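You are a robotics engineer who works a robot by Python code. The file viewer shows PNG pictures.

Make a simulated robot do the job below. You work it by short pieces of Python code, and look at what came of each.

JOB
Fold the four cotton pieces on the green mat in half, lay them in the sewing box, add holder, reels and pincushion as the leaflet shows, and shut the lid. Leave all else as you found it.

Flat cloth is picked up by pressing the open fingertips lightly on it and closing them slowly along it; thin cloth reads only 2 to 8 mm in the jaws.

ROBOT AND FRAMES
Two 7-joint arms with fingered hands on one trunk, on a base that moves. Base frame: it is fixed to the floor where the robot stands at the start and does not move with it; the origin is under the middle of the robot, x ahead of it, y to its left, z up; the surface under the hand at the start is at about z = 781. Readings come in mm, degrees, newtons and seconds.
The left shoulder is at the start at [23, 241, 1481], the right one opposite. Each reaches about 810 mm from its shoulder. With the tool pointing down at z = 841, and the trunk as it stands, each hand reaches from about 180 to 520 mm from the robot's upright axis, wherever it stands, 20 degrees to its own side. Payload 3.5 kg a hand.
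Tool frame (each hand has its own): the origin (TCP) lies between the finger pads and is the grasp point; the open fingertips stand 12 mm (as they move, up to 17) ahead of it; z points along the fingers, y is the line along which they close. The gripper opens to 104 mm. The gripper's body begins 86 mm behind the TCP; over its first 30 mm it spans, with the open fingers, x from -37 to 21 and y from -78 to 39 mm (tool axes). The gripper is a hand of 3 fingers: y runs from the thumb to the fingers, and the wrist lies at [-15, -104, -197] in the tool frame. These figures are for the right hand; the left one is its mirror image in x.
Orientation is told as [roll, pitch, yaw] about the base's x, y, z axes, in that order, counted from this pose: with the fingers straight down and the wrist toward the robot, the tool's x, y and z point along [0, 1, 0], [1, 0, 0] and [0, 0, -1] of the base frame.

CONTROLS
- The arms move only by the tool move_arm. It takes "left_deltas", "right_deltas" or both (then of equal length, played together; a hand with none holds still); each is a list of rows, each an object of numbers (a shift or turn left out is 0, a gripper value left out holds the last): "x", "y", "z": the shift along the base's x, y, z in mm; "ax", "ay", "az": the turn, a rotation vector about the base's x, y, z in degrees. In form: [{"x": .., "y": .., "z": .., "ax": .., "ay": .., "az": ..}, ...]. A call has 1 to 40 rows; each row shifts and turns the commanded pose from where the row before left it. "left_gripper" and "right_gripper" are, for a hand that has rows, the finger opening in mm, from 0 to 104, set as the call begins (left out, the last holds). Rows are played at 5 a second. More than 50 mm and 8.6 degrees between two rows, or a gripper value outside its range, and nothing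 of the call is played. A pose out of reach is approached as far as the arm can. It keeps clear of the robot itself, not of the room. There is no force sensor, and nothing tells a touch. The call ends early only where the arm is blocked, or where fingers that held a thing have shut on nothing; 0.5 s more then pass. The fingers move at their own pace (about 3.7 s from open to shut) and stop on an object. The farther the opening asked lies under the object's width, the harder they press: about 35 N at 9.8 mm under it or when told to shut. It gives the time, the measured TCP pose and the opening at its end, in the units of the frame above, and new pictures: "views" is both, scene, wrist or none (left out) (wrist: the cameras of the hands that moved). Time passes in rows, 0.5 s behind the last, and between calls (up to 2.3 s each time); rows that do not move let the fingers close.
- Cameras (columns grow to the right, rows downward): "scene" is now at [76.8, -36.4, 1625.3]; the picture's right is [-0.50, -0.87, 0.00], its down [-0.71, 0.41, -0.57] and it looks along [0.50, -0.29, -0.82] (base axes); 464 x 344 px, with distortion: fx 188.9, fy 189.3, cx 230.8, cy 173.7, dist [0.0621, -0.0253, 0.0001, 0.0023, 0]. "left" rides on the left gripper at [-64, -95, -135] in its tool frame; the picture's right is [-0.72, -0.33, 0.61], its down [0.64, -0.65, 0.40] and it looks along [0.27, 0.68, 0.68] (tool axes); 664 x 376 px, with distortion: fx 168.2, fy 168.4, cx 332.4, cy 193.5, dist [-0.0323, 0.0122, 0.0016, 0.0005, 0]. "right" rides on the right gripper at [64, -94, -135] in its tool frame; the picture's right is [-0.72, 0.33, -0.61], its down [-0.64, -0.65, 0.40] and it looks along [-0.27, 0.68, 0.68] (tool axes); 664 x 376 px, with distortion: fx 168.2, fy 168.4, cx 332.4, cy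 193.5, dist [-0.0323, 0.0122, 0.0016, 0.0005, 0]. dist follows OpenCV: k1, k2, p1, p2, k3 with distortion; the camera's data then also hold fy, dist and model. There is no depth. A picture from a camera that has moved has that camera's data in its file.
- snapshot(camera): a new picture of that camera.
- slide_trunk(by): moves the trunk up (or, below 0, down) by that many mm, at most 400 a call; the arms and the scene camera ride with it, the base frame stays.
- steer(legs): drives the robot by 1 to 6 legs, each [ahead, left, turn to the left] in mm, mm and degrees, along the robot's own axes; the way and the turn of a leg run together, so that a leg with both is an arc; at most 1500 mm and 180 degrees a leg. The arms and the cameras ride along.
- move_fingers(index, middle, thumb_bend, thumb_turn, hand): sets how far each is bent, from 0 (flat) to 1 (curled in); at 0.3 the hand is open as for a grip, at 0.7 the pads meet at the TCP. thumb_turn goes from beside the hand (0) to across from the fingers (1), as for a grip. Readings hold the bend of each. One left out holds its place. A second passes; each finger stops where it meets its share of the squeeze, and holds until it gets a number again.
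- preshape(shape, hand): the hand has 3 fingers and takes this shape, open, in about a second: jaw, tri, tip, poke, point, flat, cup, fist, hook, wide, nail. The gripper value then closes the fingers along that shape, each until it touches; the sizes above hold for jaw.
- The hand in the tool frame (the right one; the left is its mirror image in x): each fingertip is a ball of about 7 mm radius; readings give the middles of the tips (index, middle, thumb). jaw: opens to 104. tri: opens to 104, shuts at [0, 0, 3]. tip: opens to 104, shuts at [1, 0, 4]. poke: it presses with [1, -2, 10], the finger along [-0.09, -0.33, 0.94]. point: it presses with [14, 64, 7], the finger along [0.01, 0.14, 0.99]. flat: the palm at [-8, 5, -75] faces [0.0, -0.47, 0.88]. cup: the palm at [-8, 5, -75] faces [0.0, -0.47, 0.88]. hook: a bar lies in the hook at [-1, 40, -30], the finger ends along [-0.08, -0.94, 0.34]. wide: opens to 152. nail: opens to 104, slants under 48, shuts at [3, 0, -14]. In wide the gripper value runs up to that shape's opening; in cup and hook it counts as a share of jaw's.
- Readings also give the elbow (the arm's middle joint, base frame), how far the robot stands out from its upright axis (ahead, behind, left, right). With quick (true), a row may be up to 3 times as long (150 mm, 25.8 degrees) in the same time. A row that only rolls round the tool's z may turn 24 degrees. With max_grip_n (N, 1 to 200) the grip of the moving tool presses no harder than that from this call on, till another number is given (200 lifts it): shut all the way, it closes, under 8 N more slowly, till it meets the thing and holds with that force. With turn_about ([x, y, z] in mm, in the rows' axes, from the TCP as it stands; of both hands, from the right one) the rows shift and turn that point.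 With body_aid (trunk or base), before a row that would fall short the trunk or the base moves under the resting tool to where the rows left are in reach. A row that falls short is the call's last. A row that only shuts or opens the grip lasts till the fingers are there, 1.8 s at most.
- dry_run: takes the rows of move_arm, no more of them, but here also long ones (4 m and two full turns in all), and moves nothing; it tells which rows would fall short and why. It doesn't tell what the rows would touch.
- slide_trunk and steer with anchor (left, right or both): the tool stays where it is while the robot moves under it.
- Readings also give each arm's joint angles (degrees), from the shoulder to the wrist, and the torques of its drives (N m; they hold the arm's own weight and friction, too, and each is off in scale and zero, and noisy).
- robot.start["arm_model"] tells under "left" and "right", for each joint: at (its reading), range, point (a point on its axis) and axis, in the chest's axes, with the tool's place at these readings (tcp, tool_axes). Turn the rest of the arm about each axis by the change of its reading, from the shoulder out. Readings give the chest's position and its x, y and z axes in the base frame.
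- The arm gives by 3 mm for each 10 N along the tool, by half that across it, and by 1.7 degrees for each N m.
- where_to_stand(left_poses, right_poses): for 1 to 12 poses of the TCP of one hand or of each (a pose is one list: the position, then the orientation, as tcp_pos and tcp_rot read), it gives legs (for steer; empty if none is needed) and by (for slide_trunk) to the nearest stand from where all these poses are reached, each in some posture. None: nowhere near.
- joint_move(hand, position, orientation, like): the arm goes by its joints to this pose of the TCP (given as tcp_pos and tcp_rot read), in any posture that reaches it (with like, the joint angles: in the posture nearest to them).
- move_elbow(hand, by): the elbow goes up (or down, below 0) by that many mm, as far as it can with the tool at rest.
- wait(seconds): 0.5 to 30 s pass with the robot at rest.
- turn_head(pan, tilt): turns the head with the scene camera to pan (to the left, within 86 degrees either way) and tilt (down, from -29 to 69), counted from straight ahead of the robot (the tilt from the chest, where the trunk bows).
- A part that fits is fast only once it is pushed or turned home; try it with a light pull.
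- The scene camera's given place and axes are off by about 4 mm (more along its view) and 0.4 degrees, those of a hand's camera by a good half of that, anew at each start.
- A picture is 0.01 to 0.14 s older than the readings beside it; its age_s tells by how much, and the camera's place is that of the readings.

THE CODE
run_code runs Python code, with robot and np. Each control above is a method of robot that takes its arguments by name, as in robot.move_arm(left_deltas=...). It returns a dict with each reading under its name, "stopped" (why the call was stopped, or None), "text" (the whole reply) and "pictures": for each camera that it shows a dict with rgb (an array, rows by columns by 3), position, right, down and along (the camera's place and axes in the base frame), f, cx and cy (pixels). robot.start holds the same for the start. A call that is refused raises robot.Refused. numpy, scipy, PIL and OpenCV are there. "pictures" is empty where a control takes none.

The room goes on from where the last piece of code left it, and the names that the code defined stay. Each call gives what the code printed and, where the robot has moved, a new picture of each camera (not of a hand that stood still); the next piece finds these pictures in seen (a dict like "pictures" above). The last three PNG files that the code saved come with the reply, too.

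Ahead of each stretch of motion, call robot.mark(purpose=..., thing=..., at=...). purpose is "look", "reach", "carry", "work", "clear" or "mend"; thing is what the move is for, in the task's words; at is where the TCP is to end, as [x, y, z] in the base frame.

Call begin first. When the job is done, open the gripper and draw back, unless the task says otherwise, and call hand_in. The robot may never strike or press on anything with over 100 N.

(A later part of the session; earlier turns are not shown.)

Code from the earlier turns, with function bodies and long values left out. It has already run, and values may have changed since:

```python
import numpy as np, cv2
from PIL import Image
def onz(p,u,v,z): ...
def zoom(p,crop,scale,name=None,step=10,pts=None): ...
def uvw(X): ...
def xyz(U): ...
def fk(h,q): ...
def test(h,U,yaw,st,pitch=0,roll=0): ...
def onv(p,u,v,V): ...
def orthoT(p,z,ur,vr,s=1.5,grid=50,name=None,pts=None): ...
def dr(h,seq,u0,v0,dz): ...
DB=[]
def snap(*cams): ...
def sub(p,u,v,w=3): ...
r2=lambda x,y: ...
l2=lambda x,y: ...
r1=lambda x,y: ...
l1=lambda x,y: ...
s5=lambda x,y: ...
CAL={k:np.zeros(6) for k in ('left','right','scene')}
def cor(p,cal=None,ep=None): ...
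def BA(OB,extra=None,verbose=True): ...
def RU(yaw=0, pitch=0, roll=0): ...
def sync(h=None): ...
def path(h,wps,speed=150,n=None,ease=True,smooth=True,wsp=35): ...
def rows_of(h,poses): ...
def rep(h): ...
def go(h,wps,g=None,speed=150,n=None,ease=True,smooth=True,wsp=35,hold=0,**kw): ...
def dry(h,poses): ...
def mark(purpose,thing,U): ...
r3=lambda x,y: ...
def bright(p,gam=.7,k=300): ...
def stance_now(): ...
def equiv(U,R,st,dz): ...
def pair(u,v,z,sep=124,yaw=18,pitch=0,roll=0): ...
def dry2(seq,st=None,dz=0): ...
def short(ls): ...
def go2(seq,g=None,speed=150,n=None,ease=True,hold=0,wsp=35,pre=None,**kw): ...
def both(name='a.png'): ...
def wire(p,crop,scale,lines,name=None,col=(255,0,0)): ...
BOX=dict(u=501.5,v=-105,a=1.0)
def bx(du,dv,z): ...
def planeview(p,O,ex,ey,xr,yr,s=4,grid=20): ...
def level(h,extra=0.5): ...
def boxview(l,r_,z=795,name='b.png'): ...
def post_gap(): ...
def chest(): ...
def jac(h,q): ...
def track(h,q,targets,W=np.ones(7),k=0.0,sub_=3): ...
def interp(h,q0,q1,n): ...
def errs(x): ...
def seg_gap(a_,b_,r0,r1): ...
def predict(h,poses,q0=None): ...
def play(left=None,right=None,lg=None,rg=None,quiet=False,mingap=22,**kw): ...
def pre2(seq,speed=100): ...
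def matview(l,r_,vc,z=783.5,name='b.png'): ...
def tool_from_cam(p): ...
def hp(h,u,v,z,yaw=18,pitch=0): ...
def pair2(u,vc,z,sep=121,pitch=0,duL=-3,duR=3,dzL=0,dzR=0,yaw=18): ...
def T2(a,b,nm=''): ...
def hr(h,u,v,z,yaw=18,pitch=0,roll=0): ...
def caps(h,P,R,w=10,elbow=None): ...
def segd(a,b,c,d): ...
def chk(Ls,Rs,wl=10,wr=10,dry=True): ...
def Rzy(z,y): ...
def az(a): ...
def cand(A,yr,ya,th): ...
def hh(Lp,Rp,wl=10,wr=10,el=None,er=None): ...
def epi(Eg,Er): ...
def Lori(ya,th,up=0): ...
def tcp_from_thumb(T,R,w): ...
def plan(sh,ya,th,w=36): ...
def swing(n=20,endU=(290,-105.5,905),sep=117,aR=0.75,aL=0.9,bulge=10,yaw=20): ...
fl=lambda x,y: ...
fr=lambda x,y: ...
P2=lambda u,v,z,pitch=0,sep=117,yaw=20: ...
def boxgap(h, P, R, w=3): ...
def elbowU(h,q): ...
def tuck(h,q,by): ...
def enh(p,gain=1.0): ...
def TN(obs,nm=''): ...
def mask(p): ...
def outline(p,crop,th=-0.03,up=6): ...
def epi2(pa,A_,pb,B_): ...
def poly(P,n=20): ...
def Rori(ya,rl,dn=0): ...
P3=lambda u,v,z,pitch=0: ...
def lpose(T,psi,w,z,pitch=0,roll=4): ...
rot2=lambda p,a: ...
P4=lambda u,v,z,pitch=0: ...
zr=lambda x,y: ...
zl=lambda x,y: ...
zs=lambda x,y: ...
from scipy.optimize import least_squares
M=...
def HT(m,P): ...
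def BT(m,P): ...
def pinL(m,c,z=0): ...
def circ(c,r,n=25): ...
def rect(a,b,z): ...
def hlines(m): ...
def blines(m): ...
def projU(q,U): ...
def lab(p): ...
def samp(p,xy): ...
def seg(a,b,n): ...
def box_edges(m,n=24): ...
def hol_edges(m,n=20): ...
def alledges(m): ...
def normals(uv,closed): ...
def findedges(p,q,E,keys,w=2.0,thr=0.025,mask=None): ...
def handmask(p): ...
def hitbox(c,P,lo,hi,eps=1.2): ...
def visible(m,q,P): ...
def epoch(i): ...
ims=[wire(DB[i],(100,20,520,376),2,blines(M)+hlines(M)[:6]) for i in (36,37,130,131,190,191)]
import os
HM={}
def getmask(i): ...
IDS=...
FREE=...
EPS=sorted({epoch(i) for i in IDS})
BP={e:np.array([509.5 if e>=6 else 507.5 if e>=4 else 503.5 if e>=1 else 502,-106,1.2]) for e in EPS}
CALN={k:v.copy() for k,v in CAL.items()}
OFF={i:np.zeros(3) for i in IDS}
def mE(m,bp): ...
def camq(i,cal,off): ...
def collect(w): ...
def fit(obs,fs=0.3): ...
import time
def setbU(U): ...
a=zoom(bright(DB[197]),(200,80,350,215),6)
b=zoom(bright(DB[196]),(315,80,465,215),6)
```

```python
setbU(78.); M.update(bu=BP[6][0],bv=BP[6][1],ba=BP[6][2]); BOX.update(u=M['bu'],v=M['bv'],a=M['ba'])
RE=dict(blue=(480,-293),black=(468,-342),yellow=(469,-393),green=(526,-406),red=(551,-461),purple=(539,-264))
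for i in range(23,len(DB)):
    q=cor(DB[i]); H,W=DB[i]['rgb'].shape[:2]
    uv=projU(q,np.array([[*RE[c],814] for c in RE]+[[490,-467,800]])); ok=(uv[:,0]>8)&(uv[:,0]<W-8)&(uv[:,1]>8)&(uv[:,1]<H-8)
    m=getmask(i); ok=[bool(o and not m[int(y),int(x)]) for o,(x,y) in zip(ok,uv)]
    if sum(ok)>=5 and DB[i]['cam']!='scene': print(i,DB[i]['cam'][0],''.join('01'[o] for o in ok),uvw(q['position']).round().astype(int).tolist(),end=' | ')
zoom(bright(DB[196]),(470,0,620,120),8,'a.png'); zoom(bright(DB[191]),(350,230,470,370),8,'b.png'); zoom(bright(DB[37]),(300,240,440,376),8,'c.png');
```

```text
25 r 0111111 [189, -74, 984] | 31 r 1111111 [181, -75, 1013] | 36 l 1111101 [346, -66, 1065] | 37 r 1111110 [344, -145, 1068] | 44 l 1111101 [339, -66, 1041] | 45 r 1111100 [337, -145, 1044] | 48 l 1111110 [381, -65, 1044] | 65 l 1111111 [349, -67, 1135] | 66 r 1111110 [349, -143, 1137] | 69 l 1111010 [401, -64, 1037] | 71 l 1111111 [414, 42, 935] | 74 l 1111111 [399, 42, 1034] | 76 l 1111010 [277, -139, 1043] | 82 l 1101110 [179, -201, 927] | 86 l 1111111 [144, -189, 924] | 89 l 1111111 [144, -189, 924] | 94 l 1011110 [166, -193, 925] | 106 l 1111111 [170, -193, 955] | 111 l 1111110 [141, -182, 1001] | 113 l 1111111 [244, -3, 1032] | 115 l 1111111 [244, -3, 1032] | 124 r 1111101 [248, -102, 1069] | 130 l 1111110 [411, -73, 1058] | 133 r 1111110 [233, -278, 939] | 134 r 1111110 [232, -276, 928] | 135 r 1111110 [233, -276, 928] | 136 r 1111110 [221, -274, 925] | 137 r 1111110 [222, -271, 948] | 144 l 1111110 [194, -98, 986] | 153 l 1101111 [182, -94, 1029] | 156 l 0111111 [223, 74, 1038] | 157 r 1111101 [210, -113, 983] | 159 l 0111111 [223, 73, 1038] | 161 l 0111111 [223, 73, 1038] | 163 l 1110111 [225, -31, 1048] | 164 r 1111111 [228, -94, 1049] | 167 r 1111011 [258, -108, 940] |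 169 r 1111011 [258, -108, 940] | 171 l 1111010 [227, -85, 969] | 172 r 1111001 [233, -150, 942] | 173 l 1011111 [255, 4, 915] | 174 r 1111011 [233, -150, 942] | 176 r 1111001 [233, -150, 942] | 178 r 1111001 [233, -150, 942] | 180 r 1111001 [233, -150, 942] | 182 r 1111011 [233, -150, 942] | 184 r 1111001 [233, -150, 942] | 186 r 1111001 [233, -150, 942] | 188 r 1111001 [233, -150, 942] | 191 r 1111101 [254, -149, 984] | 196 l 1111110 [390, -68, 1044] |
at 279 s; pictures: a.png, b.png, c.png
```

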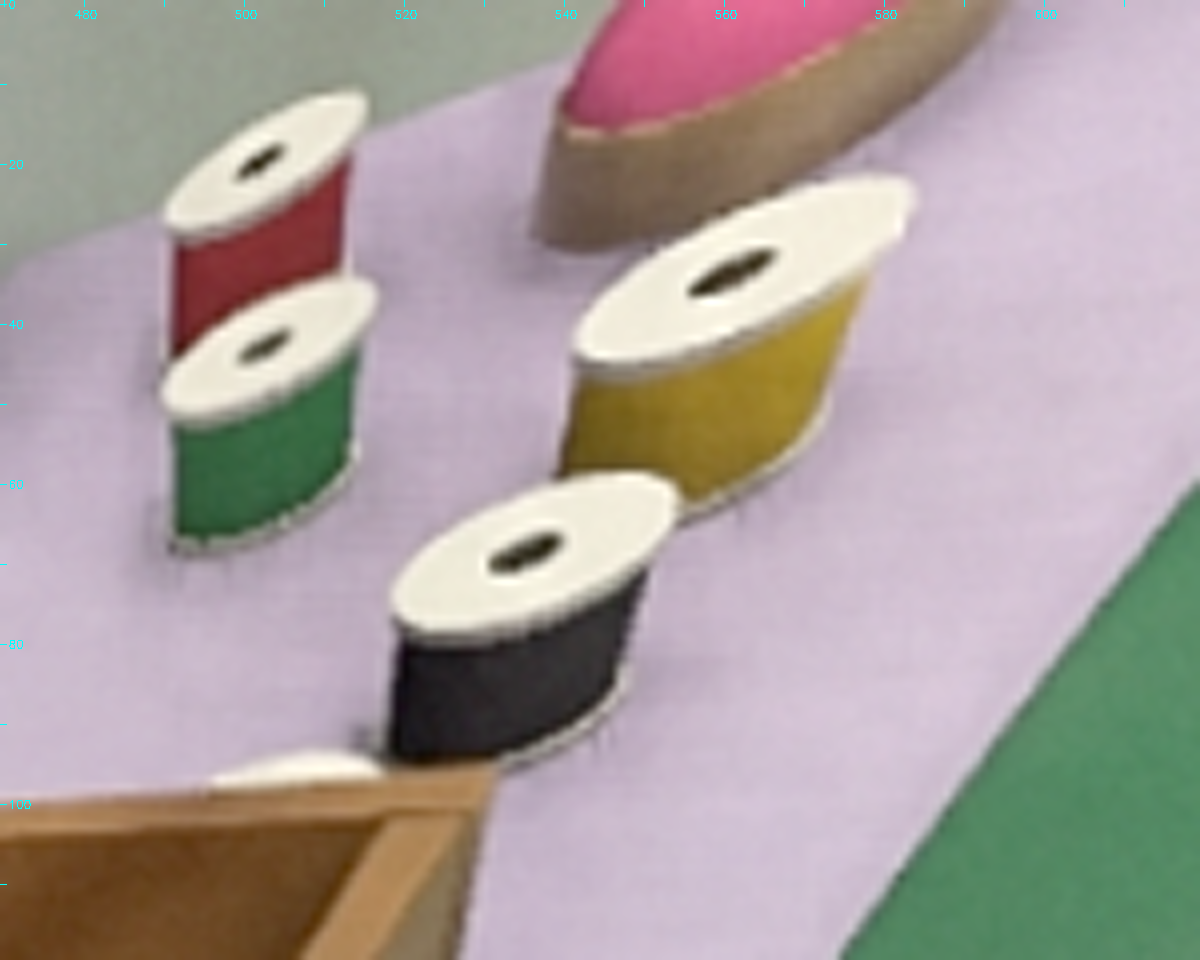

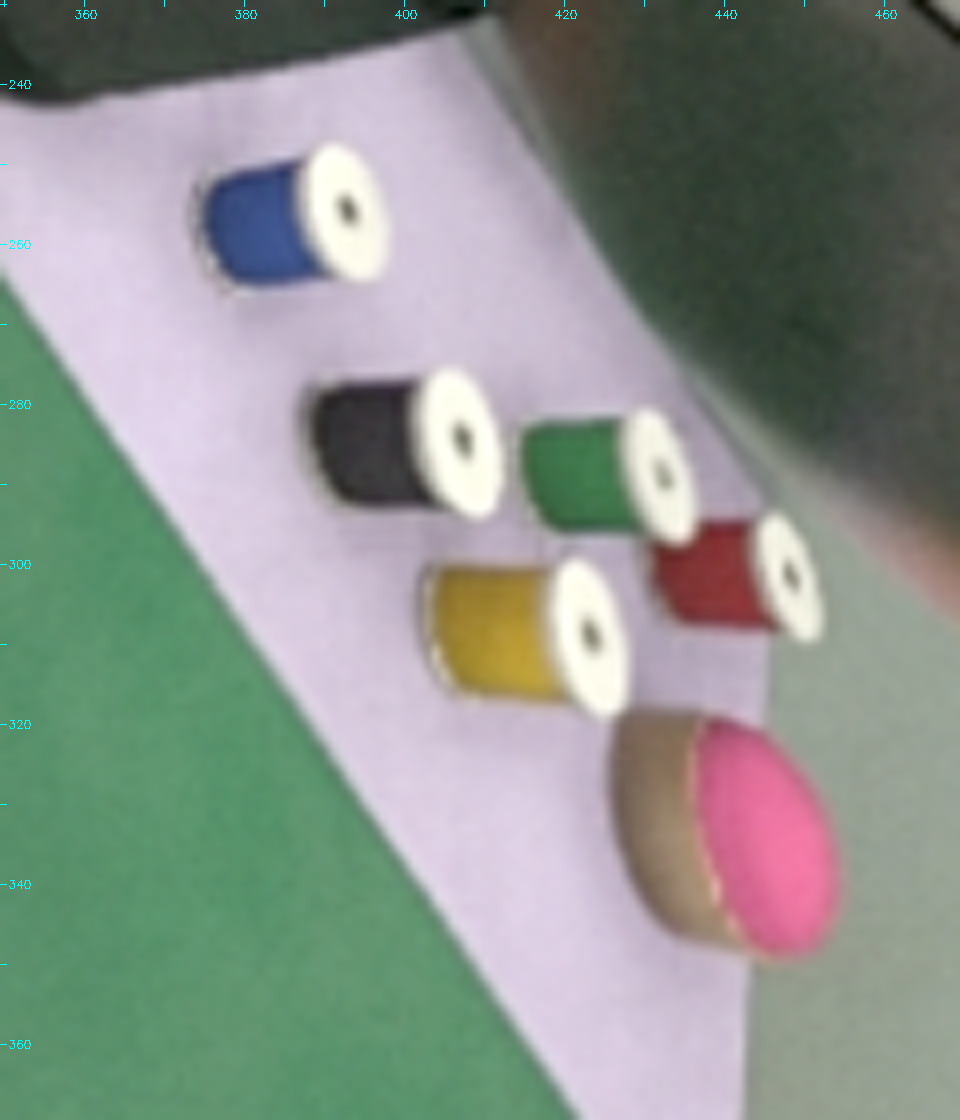

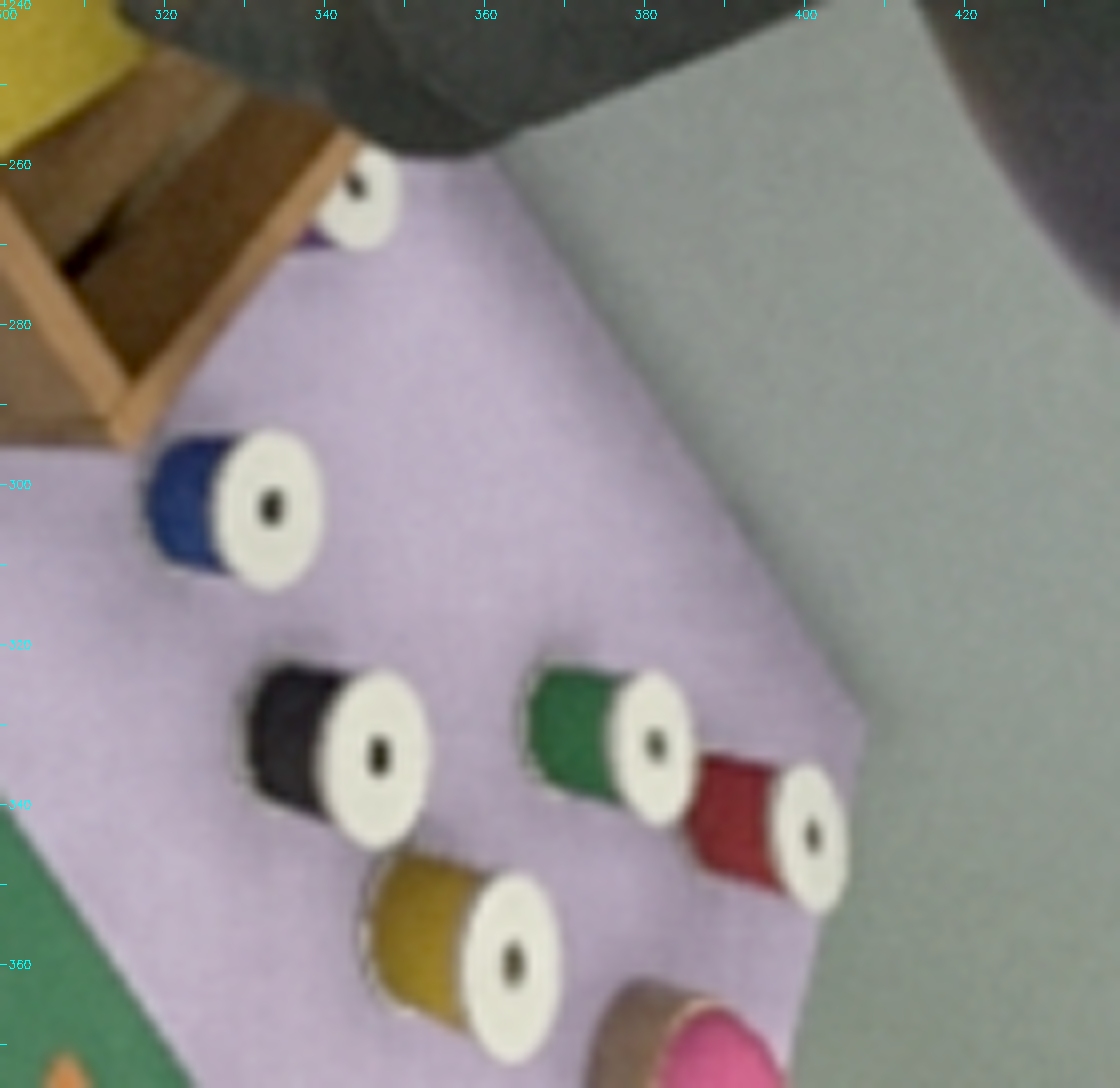

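```python
def hole(p,q,U,rad=None):
    """dark spot in a white disc near the projection of U"""
    c=projU(q,np.array([U],float))[0]; H,W=p['rgb'].shape[:2]
    if not(6<c[0]<W-7 and 6<c[1]<H-7): return None
    ring=projU(q,circ(np.array(U,float),9.5,17)[:-1])-c
    g=np.arange(-4,4.01,.25) if rad is None else np.arange(-rad,rad+.01,.25); G=np.stack(np.meshgrid(g,g),-1).reshape(-1,2)+c
    ce=samp(p,G).mean(-1); rg=samp(p,G[:,None]+ring[None]).min(-1).min(-1)
    sc=rg-ce; j=np.argmax(sc)
    if sc[j]<0.15: return None
    x=G[j]
    for _ in range(3):
        gg=np.stack(np.meshgrid(np.linspace(-1,1,21),np.linspace(-1,1,21)),-1).reshape(-1,2); gg=gg[np.linalg.norm(gg,axis=1)<=1]*7.5
        pts=projU(q,np.array(U,float)+np.c_[gg,np.zeros(len(gg))])-c+x
        val=samp(p,pts).mean(-1); w=np.clip(np.percentile(val,75)-val-0.04,0,None); x=(pts*w[:,None]).sum(0)/w.sum()
    return x
def triU(obs,z=None):
    f=lambda U:np.concatenate([projU(q,np.array([U if z is None else [*U,z]]))[0]-x for q,x in obs])
    q,x=obs[0]; U0=uvw(onz(q,x[0],x[1],z or 814))
    s=least_squares(f,U0 if z is None else U0[:2],loss='soft_l1',f_scale=.4); return (s.x if z is None else np.r_[s.x,z]),np.linalg.norm(s.fun.reshape(-1,2),axis=1)
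RU3={c:np.array([*RE[c],814.]) for c in RE}
for it in range(2):
  for c in RE:
    ob=[];ii=[]
    for i in range(23,len(DB)):
        if DB[i]['cam']=='scene' : continue
        q=cor(DB[i]); x=hole(DB[i],q,RU3[c],rad=4 if it==0 else 1.5)
        if x is not None and q['position'][2]>975: ob.append((q,x)); ii.append(i)
    U,e=triU(ob); RU3[c]=U
    if it: print(c,U.round(1),len(ob),np.median(e).round(2),e.max().round(1),ii)
```

```text
blue [ 478.5 -291.8  812.8] 22 0.23 0.5 [25, 30, 31, 37, 45, 49, 65, 66, 70, 72, 73, 75, 76, 108, 111, 124, 131, 142, 157, 164, 191, 197]
black [ 469.  -341.2  812.7] 26 0.28 0.5 [25, 31, 36, 37, 44, 45, 48, 49, 65, 66, 69, 76, 108, 111, 113, 115, 124, 130, 142, 143, 144, 157, 163, 164, 191, 196]
yellow [ 469.  -390.5  812.5] 29 0.25 0.6 [25, 36, 37, 44, 45, 48, 65, 66, 69, 76, 77, 111, 113, 115, 123, 124, 130, 144, 145, 148, 150, 152, 154, 157, 163, 164, 190, 191, 196]
green [ 526.2 -404.7  812.4] 20 0.27 0.6 [36, 37, 45, 48, 49, 65, 66, 69, 76, 77, 113, 115, 124, 130, 142, 144, 157, 164, 191, 196]
red [ 550.5 -458.8  812.3] 15 0.25 0.6 [36, 37, 44, 45, 48, 49, 65, 66, 69, 77, 113, 115, 130, 191, 196]
purple [ 539.7 -262.3  813.8] 3 0.22 0.3 [66, 108, 132]
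at 279 s; pictures: none, as the robot has not moved
```

```python
def dr(h,wps,speed=200):
    ps=path(h,wps,speed,None); 
    if len(ps)>40: ps=path(h,wps,speed,40)
    t=robot.dry_run(**{h+'_deltas':rows_of(h,ps)})['text']; o=predict(h,ps)
    return [l_ for l_ in t.split('\n') if 'fingertips' not in l_],('post',round(min(z[0] for z in o)),round(o[-1][0])) if h=='right' else '',o[-1][1].round(),o[-1][2].round()
print([j['range'] for j in robot.start['arm_model']['right']['joints']] if 'joints' in robot.start['arm_model']['right'] else robot.start['arm_model']['right'])
print([j['range'] for j in robot.start['arm_model']['left']['joints']] if 'joints' in robot.start['arm_model']['left'] else '')
print(dr('left',[([505,15,915],RU(1.3)),([497,144.7,880],None),([497,144.7,808],None)]))
print(dr('left',[([505,15,915],RU(1.3)),([497,144.7,880],None),([497,144.7,808],None),([497,144.7,918],None),([510.4,-103,918],None),([510.4,-103,868],None)]))
for c in RU3:
    for yaw,pitch in ((-30,0),(0,0),(30,0),(0,20),(-30,20)):
        U=RU3[c]+[0,0,-5]
        print(c,yaw,pitch,dr('right',[([U[0]-10,U[1]+20,900],RU(yaw,pitch)),(U,None)]))
```

```text
{'at': [-28.46, 32.76, -7.64, 121.83, 7.13, -52.2, 28.67], 'range': [[-66.0, 170.0], [-23.0, 147.0], [-147.0, 147.0], [2.0, 144.0], [-164.0, 164.0], [-115.0, 115.0], [-172.0, 172.0]], 'point': [[20.0, -173.5, 0.0], [20.0, -240.5, 0.0], [-16.3, -289.5, -66.9], [-76.8, -400.5, -238.4], [8.3, -378.1, -270.3], [182.9, -306.2, -282.7], [216.4, -306.1, -326.3]], 'axis': [[0.0, -1.0, 0.0], [-0.8791, 0.0, 0.4766], [-0.4008, -0.5411, -0.7393], [0.3724, -0.8335, 0.4082], [0.9226, 0.3803, -0.0652], [0.382, -0.8768, 0.292], [0.608, 0.0005, -0.794]], 'slides': [False, False, False, False, False, False, False], 'tcp': [288.9, -291.0, -479.1], 'tool_axes':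 [[-0.0012, 1.0, -0.0003], [1.0, 0.0013, 0.0077], [0.0077, -0.0003, -1.0]]}

(['every row is in reach'], '', array([ 250.,  393., 1058.]), array([ 32.,  31., -59.,  92.,   5., -70.,  72.]))
(['left hand would fall short: row 20, 21 (row 20: the arm would meet the other arm; short by 3.0 mm and 0.0 degrees; another posture of the arm reaches the last pose; with body_aid the robot looks for a place from which the rows are in reach)'], '', array([ 282.,  157., 1109.]), array([ 53., -12., -64.,  49.,   3., -74.,  75.]))
blue -30 0 (['every row is in reach'], ('post', 97, 117), array([ 102., -261., 1032.]), array([ 29.,  12., -24.,  70.,  -2., -60.,  40.]))
blue 0 0 (['every row is in reach'], ('post', 64, 83), array([  97., -298., 1046.]), array([ 31.,  20., -26.,  68.,  28., -50.,   1.]))
blue 30 0 (['every row is in reach'], ('post', 59, 93), array([ 128., -312., 1072.]), array([ 40.,  21., -28.,  52.,  59., -53., -47.]))
blue 0 20 (['every row is in reach'], ('post', 45, 60), array([  41., -297., 1022.]), array([ 19.,  22., -22.,  74.,  25., -25.,   1.]))
blue -30 20 (['every row is in reach'], ('post', 86, 133), array([  51., -224., 1003.]), array([ 17.,   7., -18.,  76., -30., -42.,  52.]))
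black -30 0 (['every row is in reach'], ('post', 72, 93), array([  94., -284., 1037.]), array([ 29.,  17., -20.,  69.,   3., -57.,  34.]))
black 0 0 (['every row is in reach'], ('post', 39, 64), array([  92., -318., 1054.]), array([ 32.,  24., -23.,  64.,  35., -48.,  -7.]))
black 30 0 (['every row is in reach'], ('post', 43, 85), array([ 130., -326., 1084.]), array([ 42.,  24., -25.,  45.,  65., -54., -57.]))
black 0 20 (['every row is in reach'], ('post', 22, 34), array([  37., -323., 1035.]), array([ 20.,  27., -22.,  71.,  41., -22., -11.]))
black -30 20 (['every row is in reach'], ('post', 65, 113), array([  44., -243., 1004.]), array([ 16.,  11., -12.,  76., -23., -37.,  45.]))
yellow -30 0 (['every row is in reach'], ('post', 52, 81), array([  99., -302., 1049.]), array([ 32.,  20., -18.,  63.,   9., -53.,  28.]))
yellow 0 0 (['every row is in reach'], ('post', 28, 62), array([ 103., -331., 1069.]), array([ 36.,  26., -21.,  55.,  43., -46., -18.]))
yellow 30 0 (['every row is in reach'], ('post', 40, 100), array([ 163., -328., 1118.]), array([ 52.,  22., -21.,  24.,  70., -55., -74.]))
yellow 0 20 (['every row is in reach'], ('post', 3, 21), array([  48., -340., 1050.]), array([ 24.,  31., -22.,  62.,  62., -21., -30.]))
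yellow -30 20 (['every row is in reach'], ('post', 45, 95), array([  50., -263., 1012.]), array([ 19.,  14.,  -8.,  71., -15., -33.,  37.]))
green -30 0 (['every row is in reach'], ('post', 86, 131), array([ 179., -286., 1104.]), array([ 50.,  13., -21.,  30.,  11., -39.,  23.]))
green 0 0 (['right hand would fall short: row 10 (row 10: the arm is stretched; short by 12.0 mm and 0.0 degrees; the last pose is in reach with the trunk moved by -100.0 mm; with body_aid the robot looks for a place from which the rows are in reach)'], ('post', 78, 142), array([ 227., -287., 1182.]), array([ 68.,  11., -15.,   2.,  58., -29., -57.]))
green 30 0 (['right hand would fall short: row 8, 9, 10 (row 8: the arm is stretched; short by 34.0 mm and 0.0 degrees; the last pose is in reach with the trunk moved by -150.0 mm; with body_aid the robot looks for a place from which the rows are in reach)'], ('post', 60, 129), array([ 205., -304., 1153.]), array([ 61.,  16., -25.,   7.,  73., -53., -81.]))
green 0 20 (['every row is in reach'], ('post', 38, 92), array([ 130., -314., 1076.]), array([ 40.,  21., -18.,  35.,  80., -23., -61.]))
green -30 20 (['every row is in reach'], ('post', 67, 123), array([ 119., -264., 1043.]), array([ 33.,  11.,  -9.,  50., -18., -25.,  38.]))
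red -30 0 (['right hand would fall short: row 11, 12, 13 (row 11: the arm is stretched; short by 19.0 mm and 0.0 degrees; the last pose is in reach with the trunk moved by -150.0 mm; with body_aid the robot looks for a place from which the rows are in reach)'], ('post', 91, 162), array([ 258., -246., 1243.]), array([ 80.,   3., -25.,   2.,  31.,  -7.,  -3.]))
red 0 0 (['right hand would fall short: row 9, 10, 11, 12 (row 9: the arm is stretched; short by 9.0 mm and 0.0 degrees; the last pose is in reach with the trunk moved by -200.0 mm; with body_aid the robot looks for a place from which the rows are in reach)'], ('post', 89, 90), array([ 161., -344., 1131.]), array([ 55.,  27., -39.,  28.,  65., -34., -27.]))
red 30 0 (['right hand would fall short: row 7, 8, 9, 10, 11, 12 (row 7: the arm is stretched; short by 21.0 mm and 1.0 degrees; the last pose is in reach with the trunk moved by -250.0 mm; with body_aid the robot looks for a place from which the rows are in reach)'], ('post', -260, 180), array([-239.,   23., 1185.]), array([ -66.,  -23.,  -61.,    2.,  -79., -115.,  111.]))
red 0 20 (['right hand would fall short: row 10, 11, 12 (row 10: the arm is stretched; short by 7.0 mm and 0.0 degrees; the last pose is in reach with the trunk moved by -150.0 mm; with body_aid the robot looks for a place from which the rows are in reach)'], ('post', 61, 79), array([  80., -291., 1034.]), array([ 27.,  20., -27.,  64.,  69., -26., -33.]))
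red -30 20 (['right hand would fall short: row 13 (row 13: the arm is stretched; short by 5.0 mm and 0.0 degrees; the last pose is in reach with the trunk moved by -100.0 mm; with body_aid the robot looks for a place from which the rows are in reach)'], ('post', 69, 138), array([ 199., -283., 1127.]), array([ 56.,  10.,  -1.,   6., -27.,  -3.,  38.]))
purple -30 0 (['every row is in reach'], ('post', 121, 160), array([ 169., -229., 1070.]), array([ 43.,   4., -27.,  47.,  -5., -53.,  43.]))
purple 0 0 (['every row is in reach'], ('post', 118, 141), array([ 165., -261., 1077.]), array([ 44.,  10., -29.,  46.,  26., -44.,  -1.]))
purple 30 0 (['right hand would fall short: row 6 (row 6: the arm is stretched; short by 4.0 mm and 0.0 degrees; the last pose is in reach with the trunk moved by -100.0 mm; with body_aid the robot looks for a place from which the rows are in reach)'], ('post', 114, 155), array([ 218., -254., 1138.]), array([ 59.,   6., -26.,  13.,  63., -45., -65.]))
purple 0 20 (['every row is in reach'], ('post', 92, 112), array([ 105., -269., 1037.]), array([ 31.,  14., -26.,  58.,  23., -22.,   1.]))
purple -30 20 (['every row is in reach'], ('post', 115, 165), array([ 118., -206., 1028.]), array([ 30.,   1., -22.,  58., -37., -40.,  60.]))
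at 279 s; pictures: scene
```

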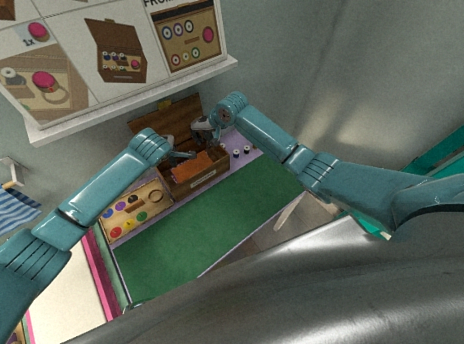

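```python
for U,yaw in (([470,-370,900],-30),([485,-365,895],-35),([490,-360,890],-40),([495,-370,885],-40)):
    w=[([500,-235,915],RU(0)),(U,RU(yaw))]
    Rs=path('right',w,150); Ls=path('left',[([505,15,915],RU(1.3))],150,len(Rs))
    print(U,yaw,dr('right',w)); chk(Ls,Rs,22,22,dry=False)
    print(hh((xyz([510.4,-103,868]),RU(1.5)),Rs[-1],10,45),hh((xyz([510.4,-103,918]),RU(1.5)),Rs[-1],10,45),[round(z[0]) for z in predict('right',Rs)])
```

```text
[470, -370, 900] -30 (['every row is in reach'], ('post', 69, 69), array([  96., -315., 1054.]), array([ 32.,  23., -17.,  82.,  10., -72.,  30.]))
n 10 hh (26, 'cam', 'cam') [26, 33, 44, 58, 75, 95, 117, 143, 164, 171]
post 69 elbows [ 299.  287. 1079.] [  96. -315. 1054.] q [ 47.  13. -60.  90.   8. -90.  70.] [ 32.  23. -17.  82.  10. -72.  30.]
(57, 'cam', 'cam') (54, 'cam', 'cam') [120, 116, 111, 106, 99, 91, 83, 76, 71, 69]
[485, -365, 895] -35 (['every row is in reach'], ('post', 91, 91), array([ 114., -301., 1057.]), array([ 35.,  19., -18.,  77.,   5., -72.,  35.]))
n 11 hh (26, 'cam', 'cam') [26, 32, 43, 55, 69, 84, 102, 121, 143, 159, 165]
post 91 elbows [ 299.  287. 1079.] [ 114. -301. 1057.] q [ 47.  13. -60.  90.   8. -90.  70.] [ 35.  19. -18.  77.   5. -72.  35.]
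(51, 'cam', 'cam') (50, 'cam', 'cam') [120, 116, 111, 107, 102, 98, 95, 92, 91, 91, 91]
[490, -360, 890] -40 (['every row is in reach'], ('post', 99, 105), array([ 122., -290., 1057.]), array([ 36.,  17., -19.,  75.,   1., -73.,  40.]))
n 11 hh (26, 'cam', 'cam') [26, 34, 46, 58, 72, 86, 103, 121, 141, 155, 160]
post 99 elbows [ 299.  287. 1079.] [ 122. -290. 1057.] q [ 47.  13. -60.  90.   8. -90.  70.] [ 36.  17. -19.  75.   1. -73.  40.]
(48, 'cam', 'cam') (49, 'cam', 'cam') [119, 115, 110, 105, 102, 99, 99, 99, 101, 104, 105]
[495, -370, 885] -40 (['every row is in reach'], ('post', 99, 106), array([ 127., -292., 1061.]), array([ 37.,  17., -18.,  71.,   1., -70.,  40.]))
n 11 hh (26, 'cam', 'cam') [26, 33, 45, 58, 72, 88, 106, 127, 149, 166, 172]
post 99 elbows [ 299.  287. 1079.] [ 127. -292. 1061.] q [ 47.  13. -60.  90.   8. -90.  70.] [ 37.  17. -18.  71.   1. -70.  40.]
(57, 'cam', 'cam') (61, 'cam', 'cam') [119, 115, 110, 105, 102, 99, 99, 100, 102, 105, 106]
at 279 s; pictures: scene
```

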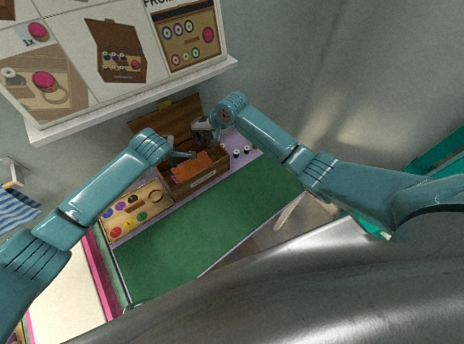

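```python
Rs=path('right',[([500,-235,915],RU(0)),([495,-375,892],RU(-35))],150); Ls=path('left',[([507,10,914],RU(1.3))],150,len(Rs))
mark('reach','holder',[497,144.7,808])
play(left=Ls,right=Rs,lg=34,rg=46); print(post_gap())
l,r_=snap('left','right')
zoom(bright(l),(330,100,620,330),5,'a.png'); orthoT(bright(cor(l)),808,(420,600),(-230,20),4,25,'b.png');
```

```text
t=281.6 left: U=[507.3   9.7 914.2] err=[ 0.3 -0.3  0.2] rot_err=[ 0.3 -0.3 -0.1] w=33.7 elbowU=[ 298.  280. 1078.] tips=[[-6.9, 24.4, 3.9], [11.4, 23.8, 2.9], [-0.6, -24.7, 2.7]] tq=[11.17, -2.19, 3.99, 3.46, -0.56, 0.2, 0.01] q=[46.6, 11.6, -59.4, 88.1, 6.6, -89.2, 69.8] stop=None
t=281.6 right: U=[ 494.8 -375.2  891.7] err=[-0.2 -0.2 -0.3] rot_err=[-0.1  0.1 -0. ] w=44.7 elbowU=[ 123. -300. 1063.] tips=[[6.1, 30.1, 4.2], [-11.0, 29.6, 4.4], [0.1, -30.8, 2.2]] tq=[12.69, 1.92, 3.08, 4.55, -0.33, 0.42, 0.08] q=[37.3, 18.5, -17.6, 72.7, 5.3, -69.3, 33.7] stop=None
90
at 282 s; pictures: scene, right, left, a.png, b.png
```

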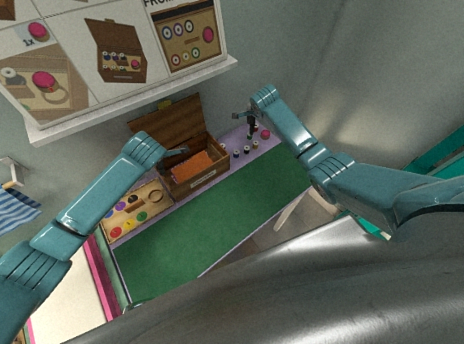

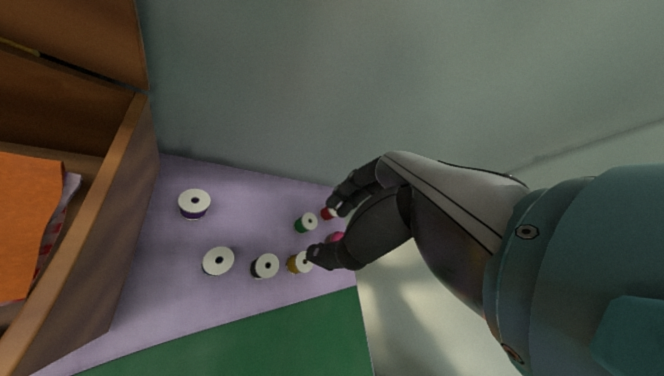

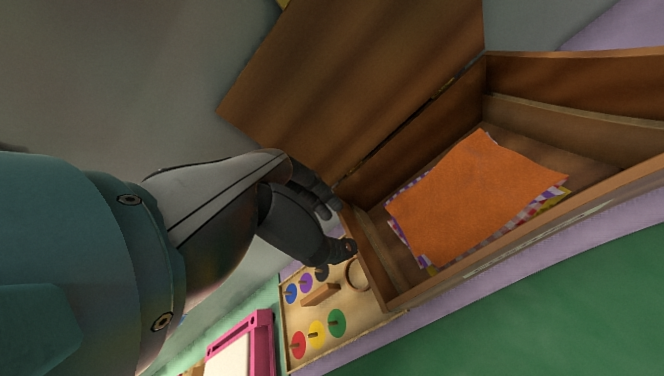

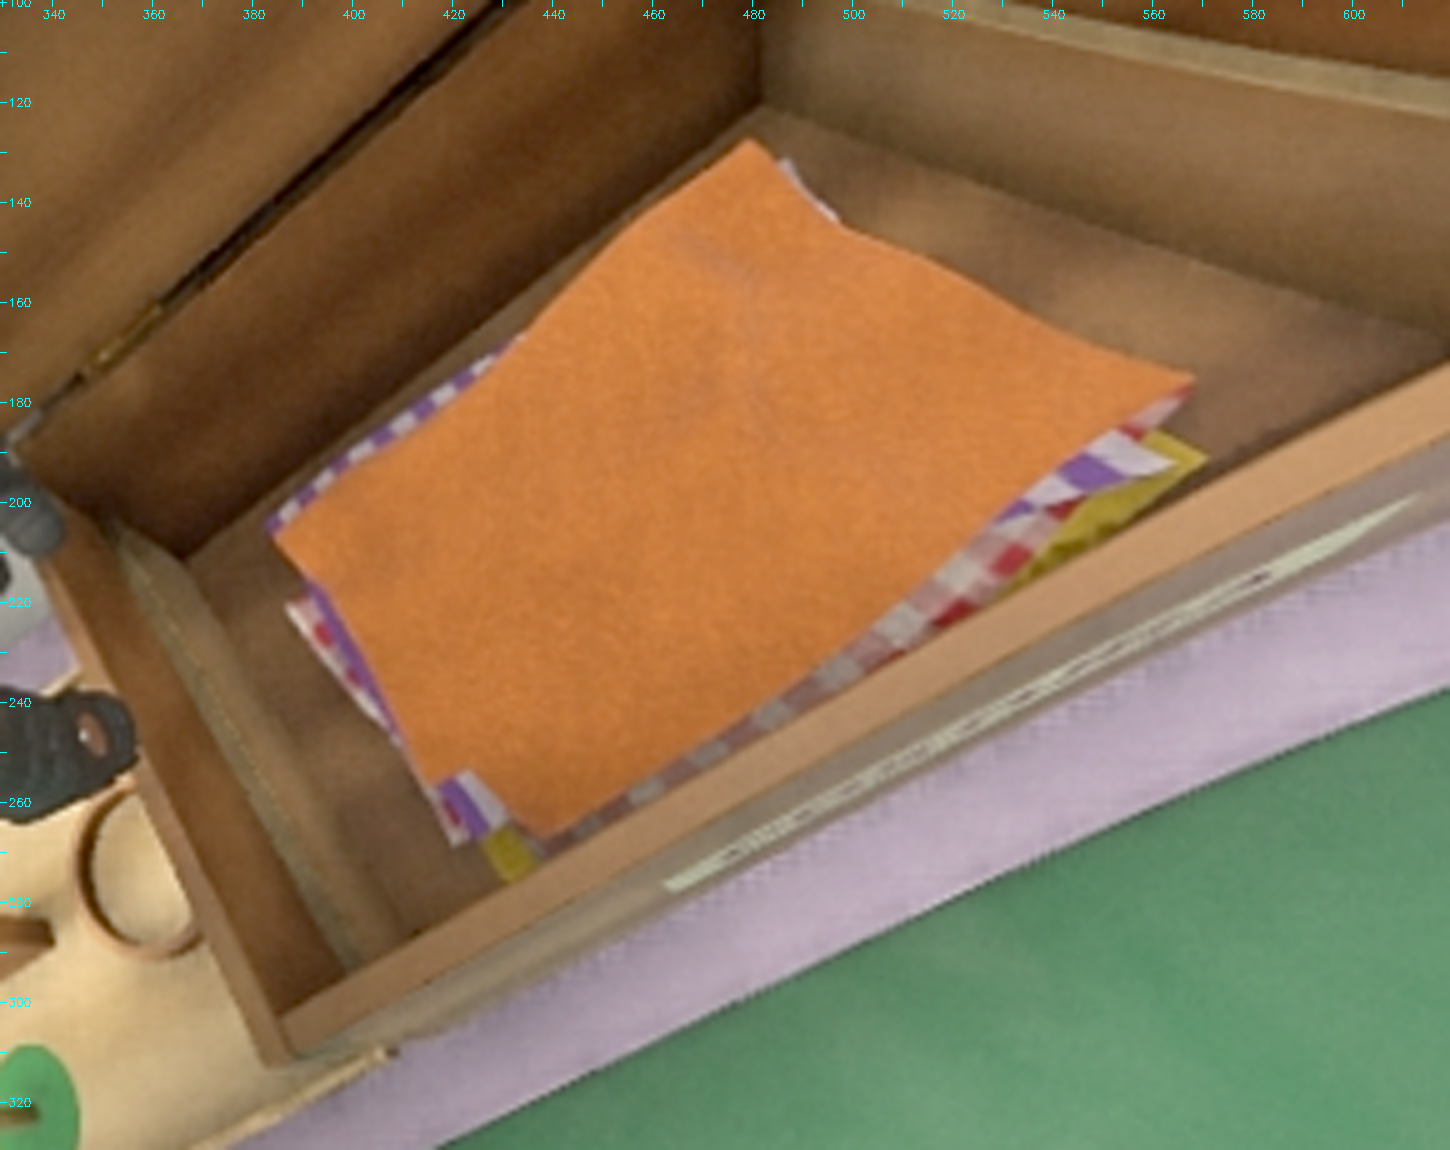

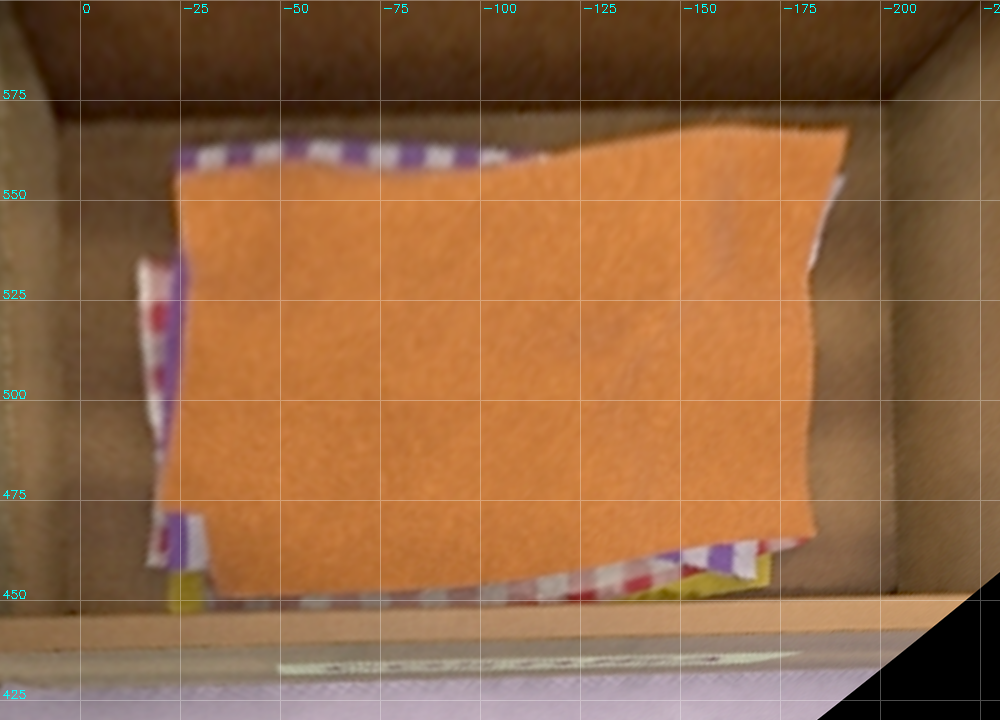

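```python
LA,RA=l,r_; iLA=len(DB)-2
zoom(bright(RA),(0,130,140,340),6,'a.png')
a=zoom(bright(DB[196]),(340,145,480,295),6); b=zoom(bright(DB[197]),(180,145,320,295),6); Image.fromarray(np.hstack([a,b])).save('b.png')
a=zoom(bright(LA),(375,190,455,280),10); b=zoom(bright(LA),(490,120,580,210),10); Image.fromarray(np.hstack([a,b])).save('c.png')
```

```text
at 282 s; pictures: a.png, b.png, c.png
```

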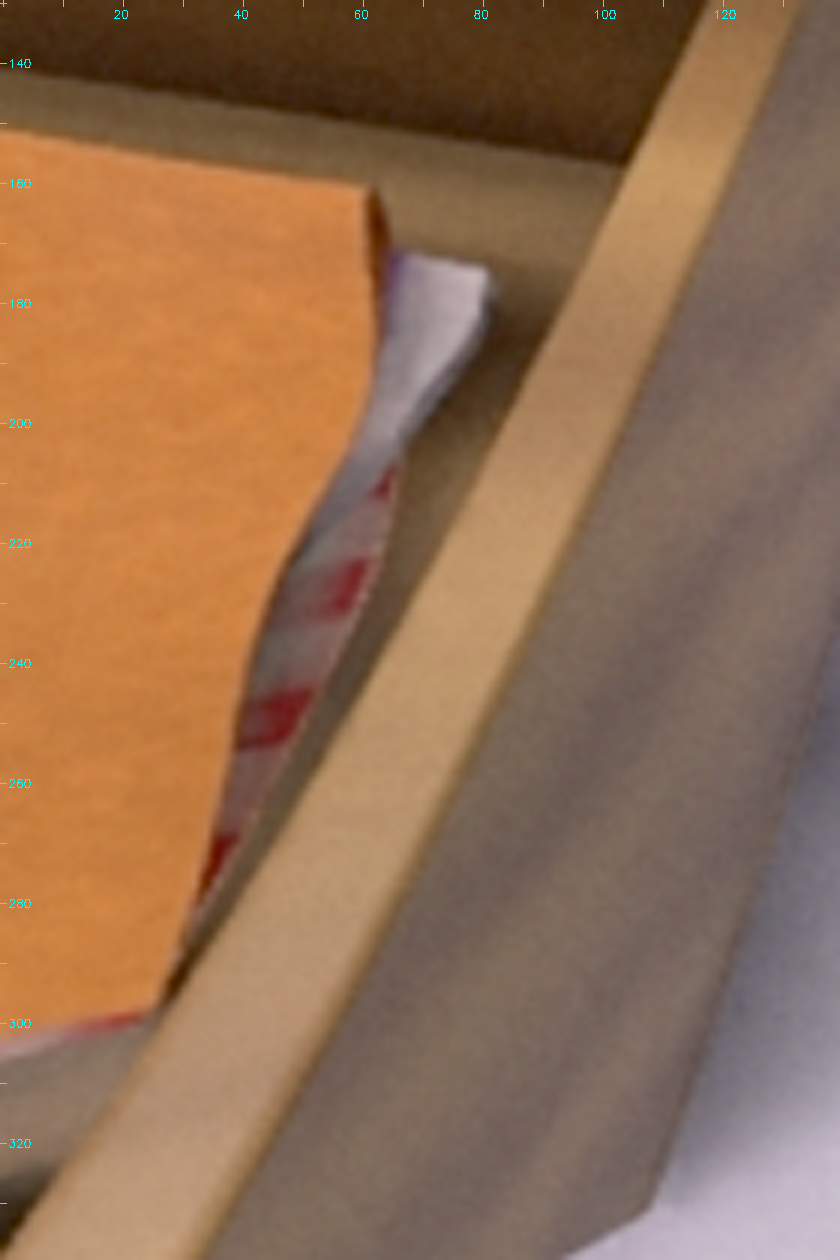

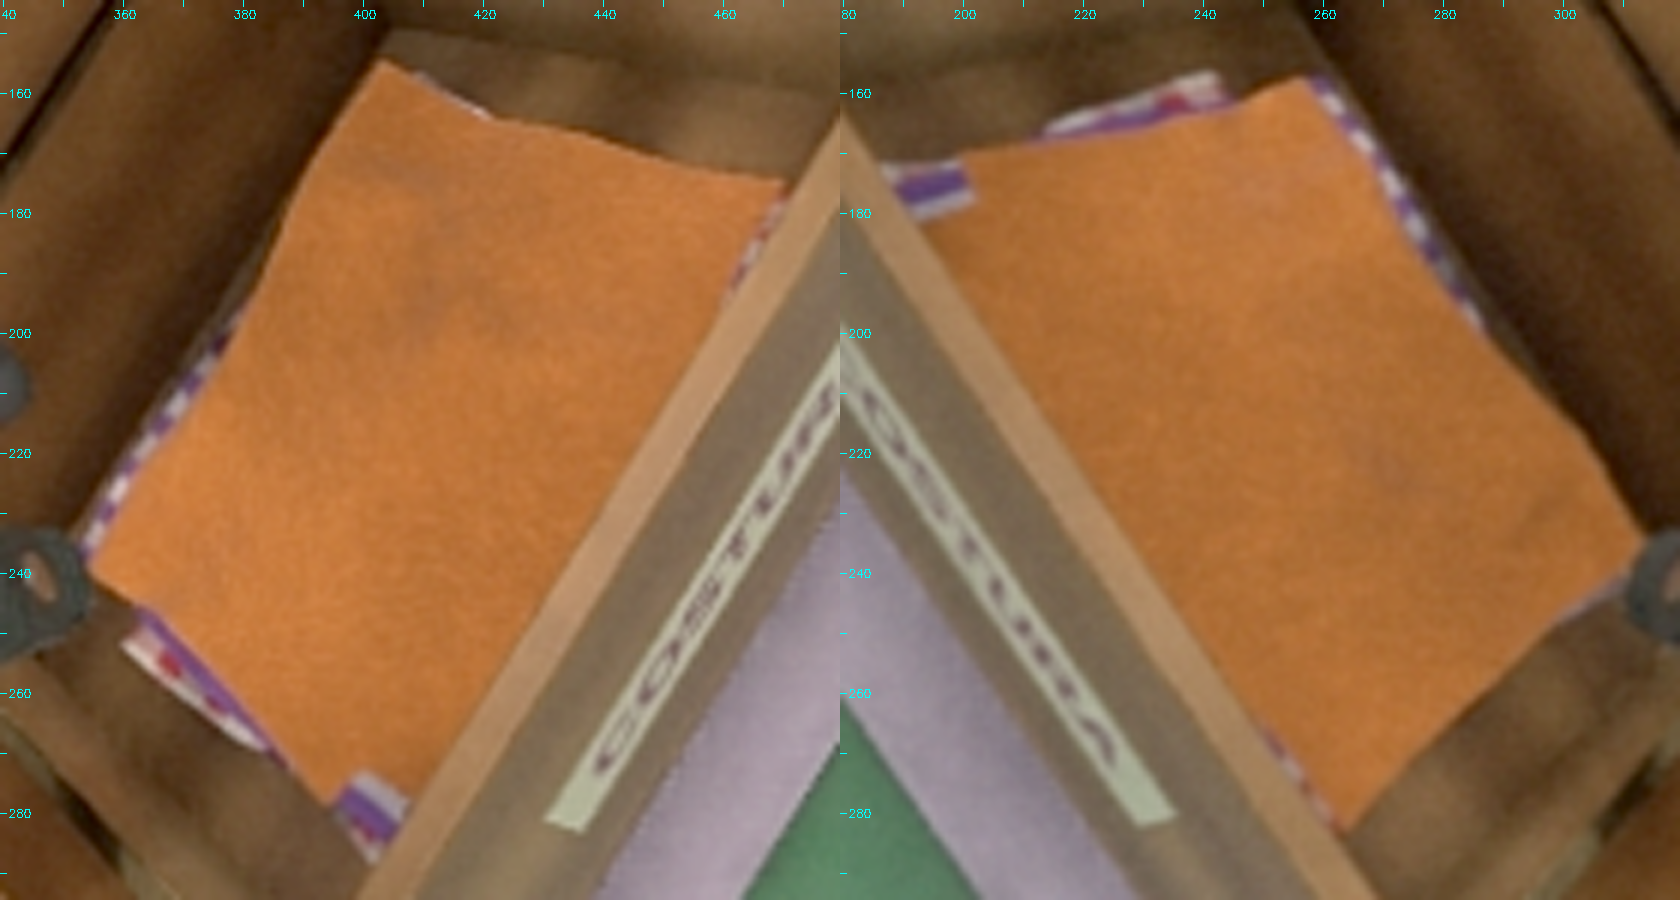

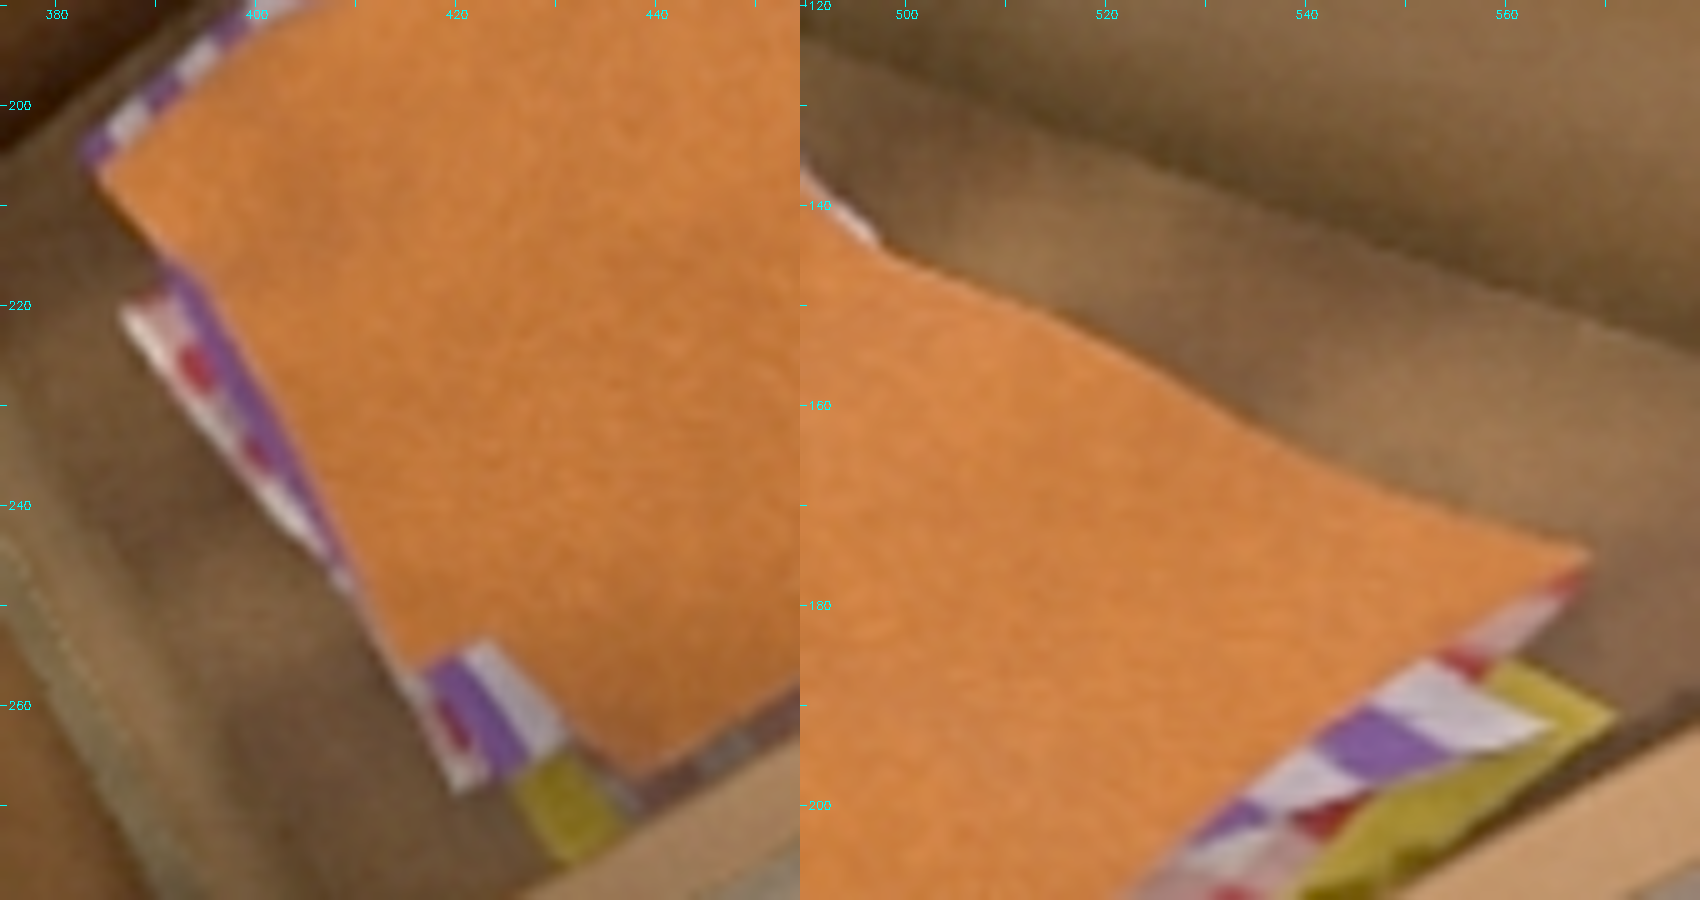

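```python
L,Rr,La,Ra=cor(DB[196]),cor(DB[197]),cor(LA),cor(RA)
f1=lambda x,y:(L,x/6+339.5,y/6+144.5); f2=lambda x,y:(Rr,(x-840)/6+179.5,y/6+144.5); f3=lambda x,y:(La,x/10+374.5,y/10+189.5); f4=lambda x,y:(La,(x-800)/10+489.5,y/10+119.5); f5=lambda x,y:(Ra,x/6-.5,y/6+129.5)
A=TN([f1(331,806),f2(958,153),f3(407,680)],'lower left corner')
B=TN([f1(367,770),f2(975,203),f3(492,637)],'notch')
C=TN([f1(790,180),f2(1342,836),f4(1595,552),f5(160,1012)],'right front corner')
D=TN([f1(385,58),(La,750/5+329.5,138/5+99.5),f5(372,186)],'right crease')
E_=TN([f1(88,572),f2(1305,76),f3(97,178)],'left crease')
for z in (795,800,805): print(z,uvw(onz(La,645/10+374.5,780/10+189.5,z)).round(1))
TN([f1(122,645),f2(1215,70),f3(120,312)],'red crease left');
```

```text
lower left corner [473.4 -19.2 802.9] [array([-0.4,  0.1]), array([-0.5,  0.2]), array([ 0.1, -0.3])]
notch [472.5 -30.3 800.1] [array([-0.3, -0.2]), array([0.1, 0.1]), array([0.2, 0.4])]
right front corner [ 468.2 -191.7  793.7] [array([0.2, 0.1]), array([0.5, 0.1]), array([0.8, 0.7]), array([-0.3, -1.3])]
right crease [ 557.2 -183.6  823.5] [array([-0.3,  0.2]), array([ 0.4, -0.2]), array([0.2, 0. ])]
left crease [553.1 -24.4 813.1] [array([-0.2, -0.3]), array([-0.5,  0.2]), array([-0.2, -0.1])]
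795 [452.4 -34.5 795. ]
800 [451.7 -34.9 800. ]
805 [450.9 -35.3 805. ]
red crease left [534.3 -15.2 809.1] [array([-0.1, -0.1]), array([-0.1,  0. ]), array([0. , 0.1])]
at 282 s; pictures: none, as the robot has not moved
```

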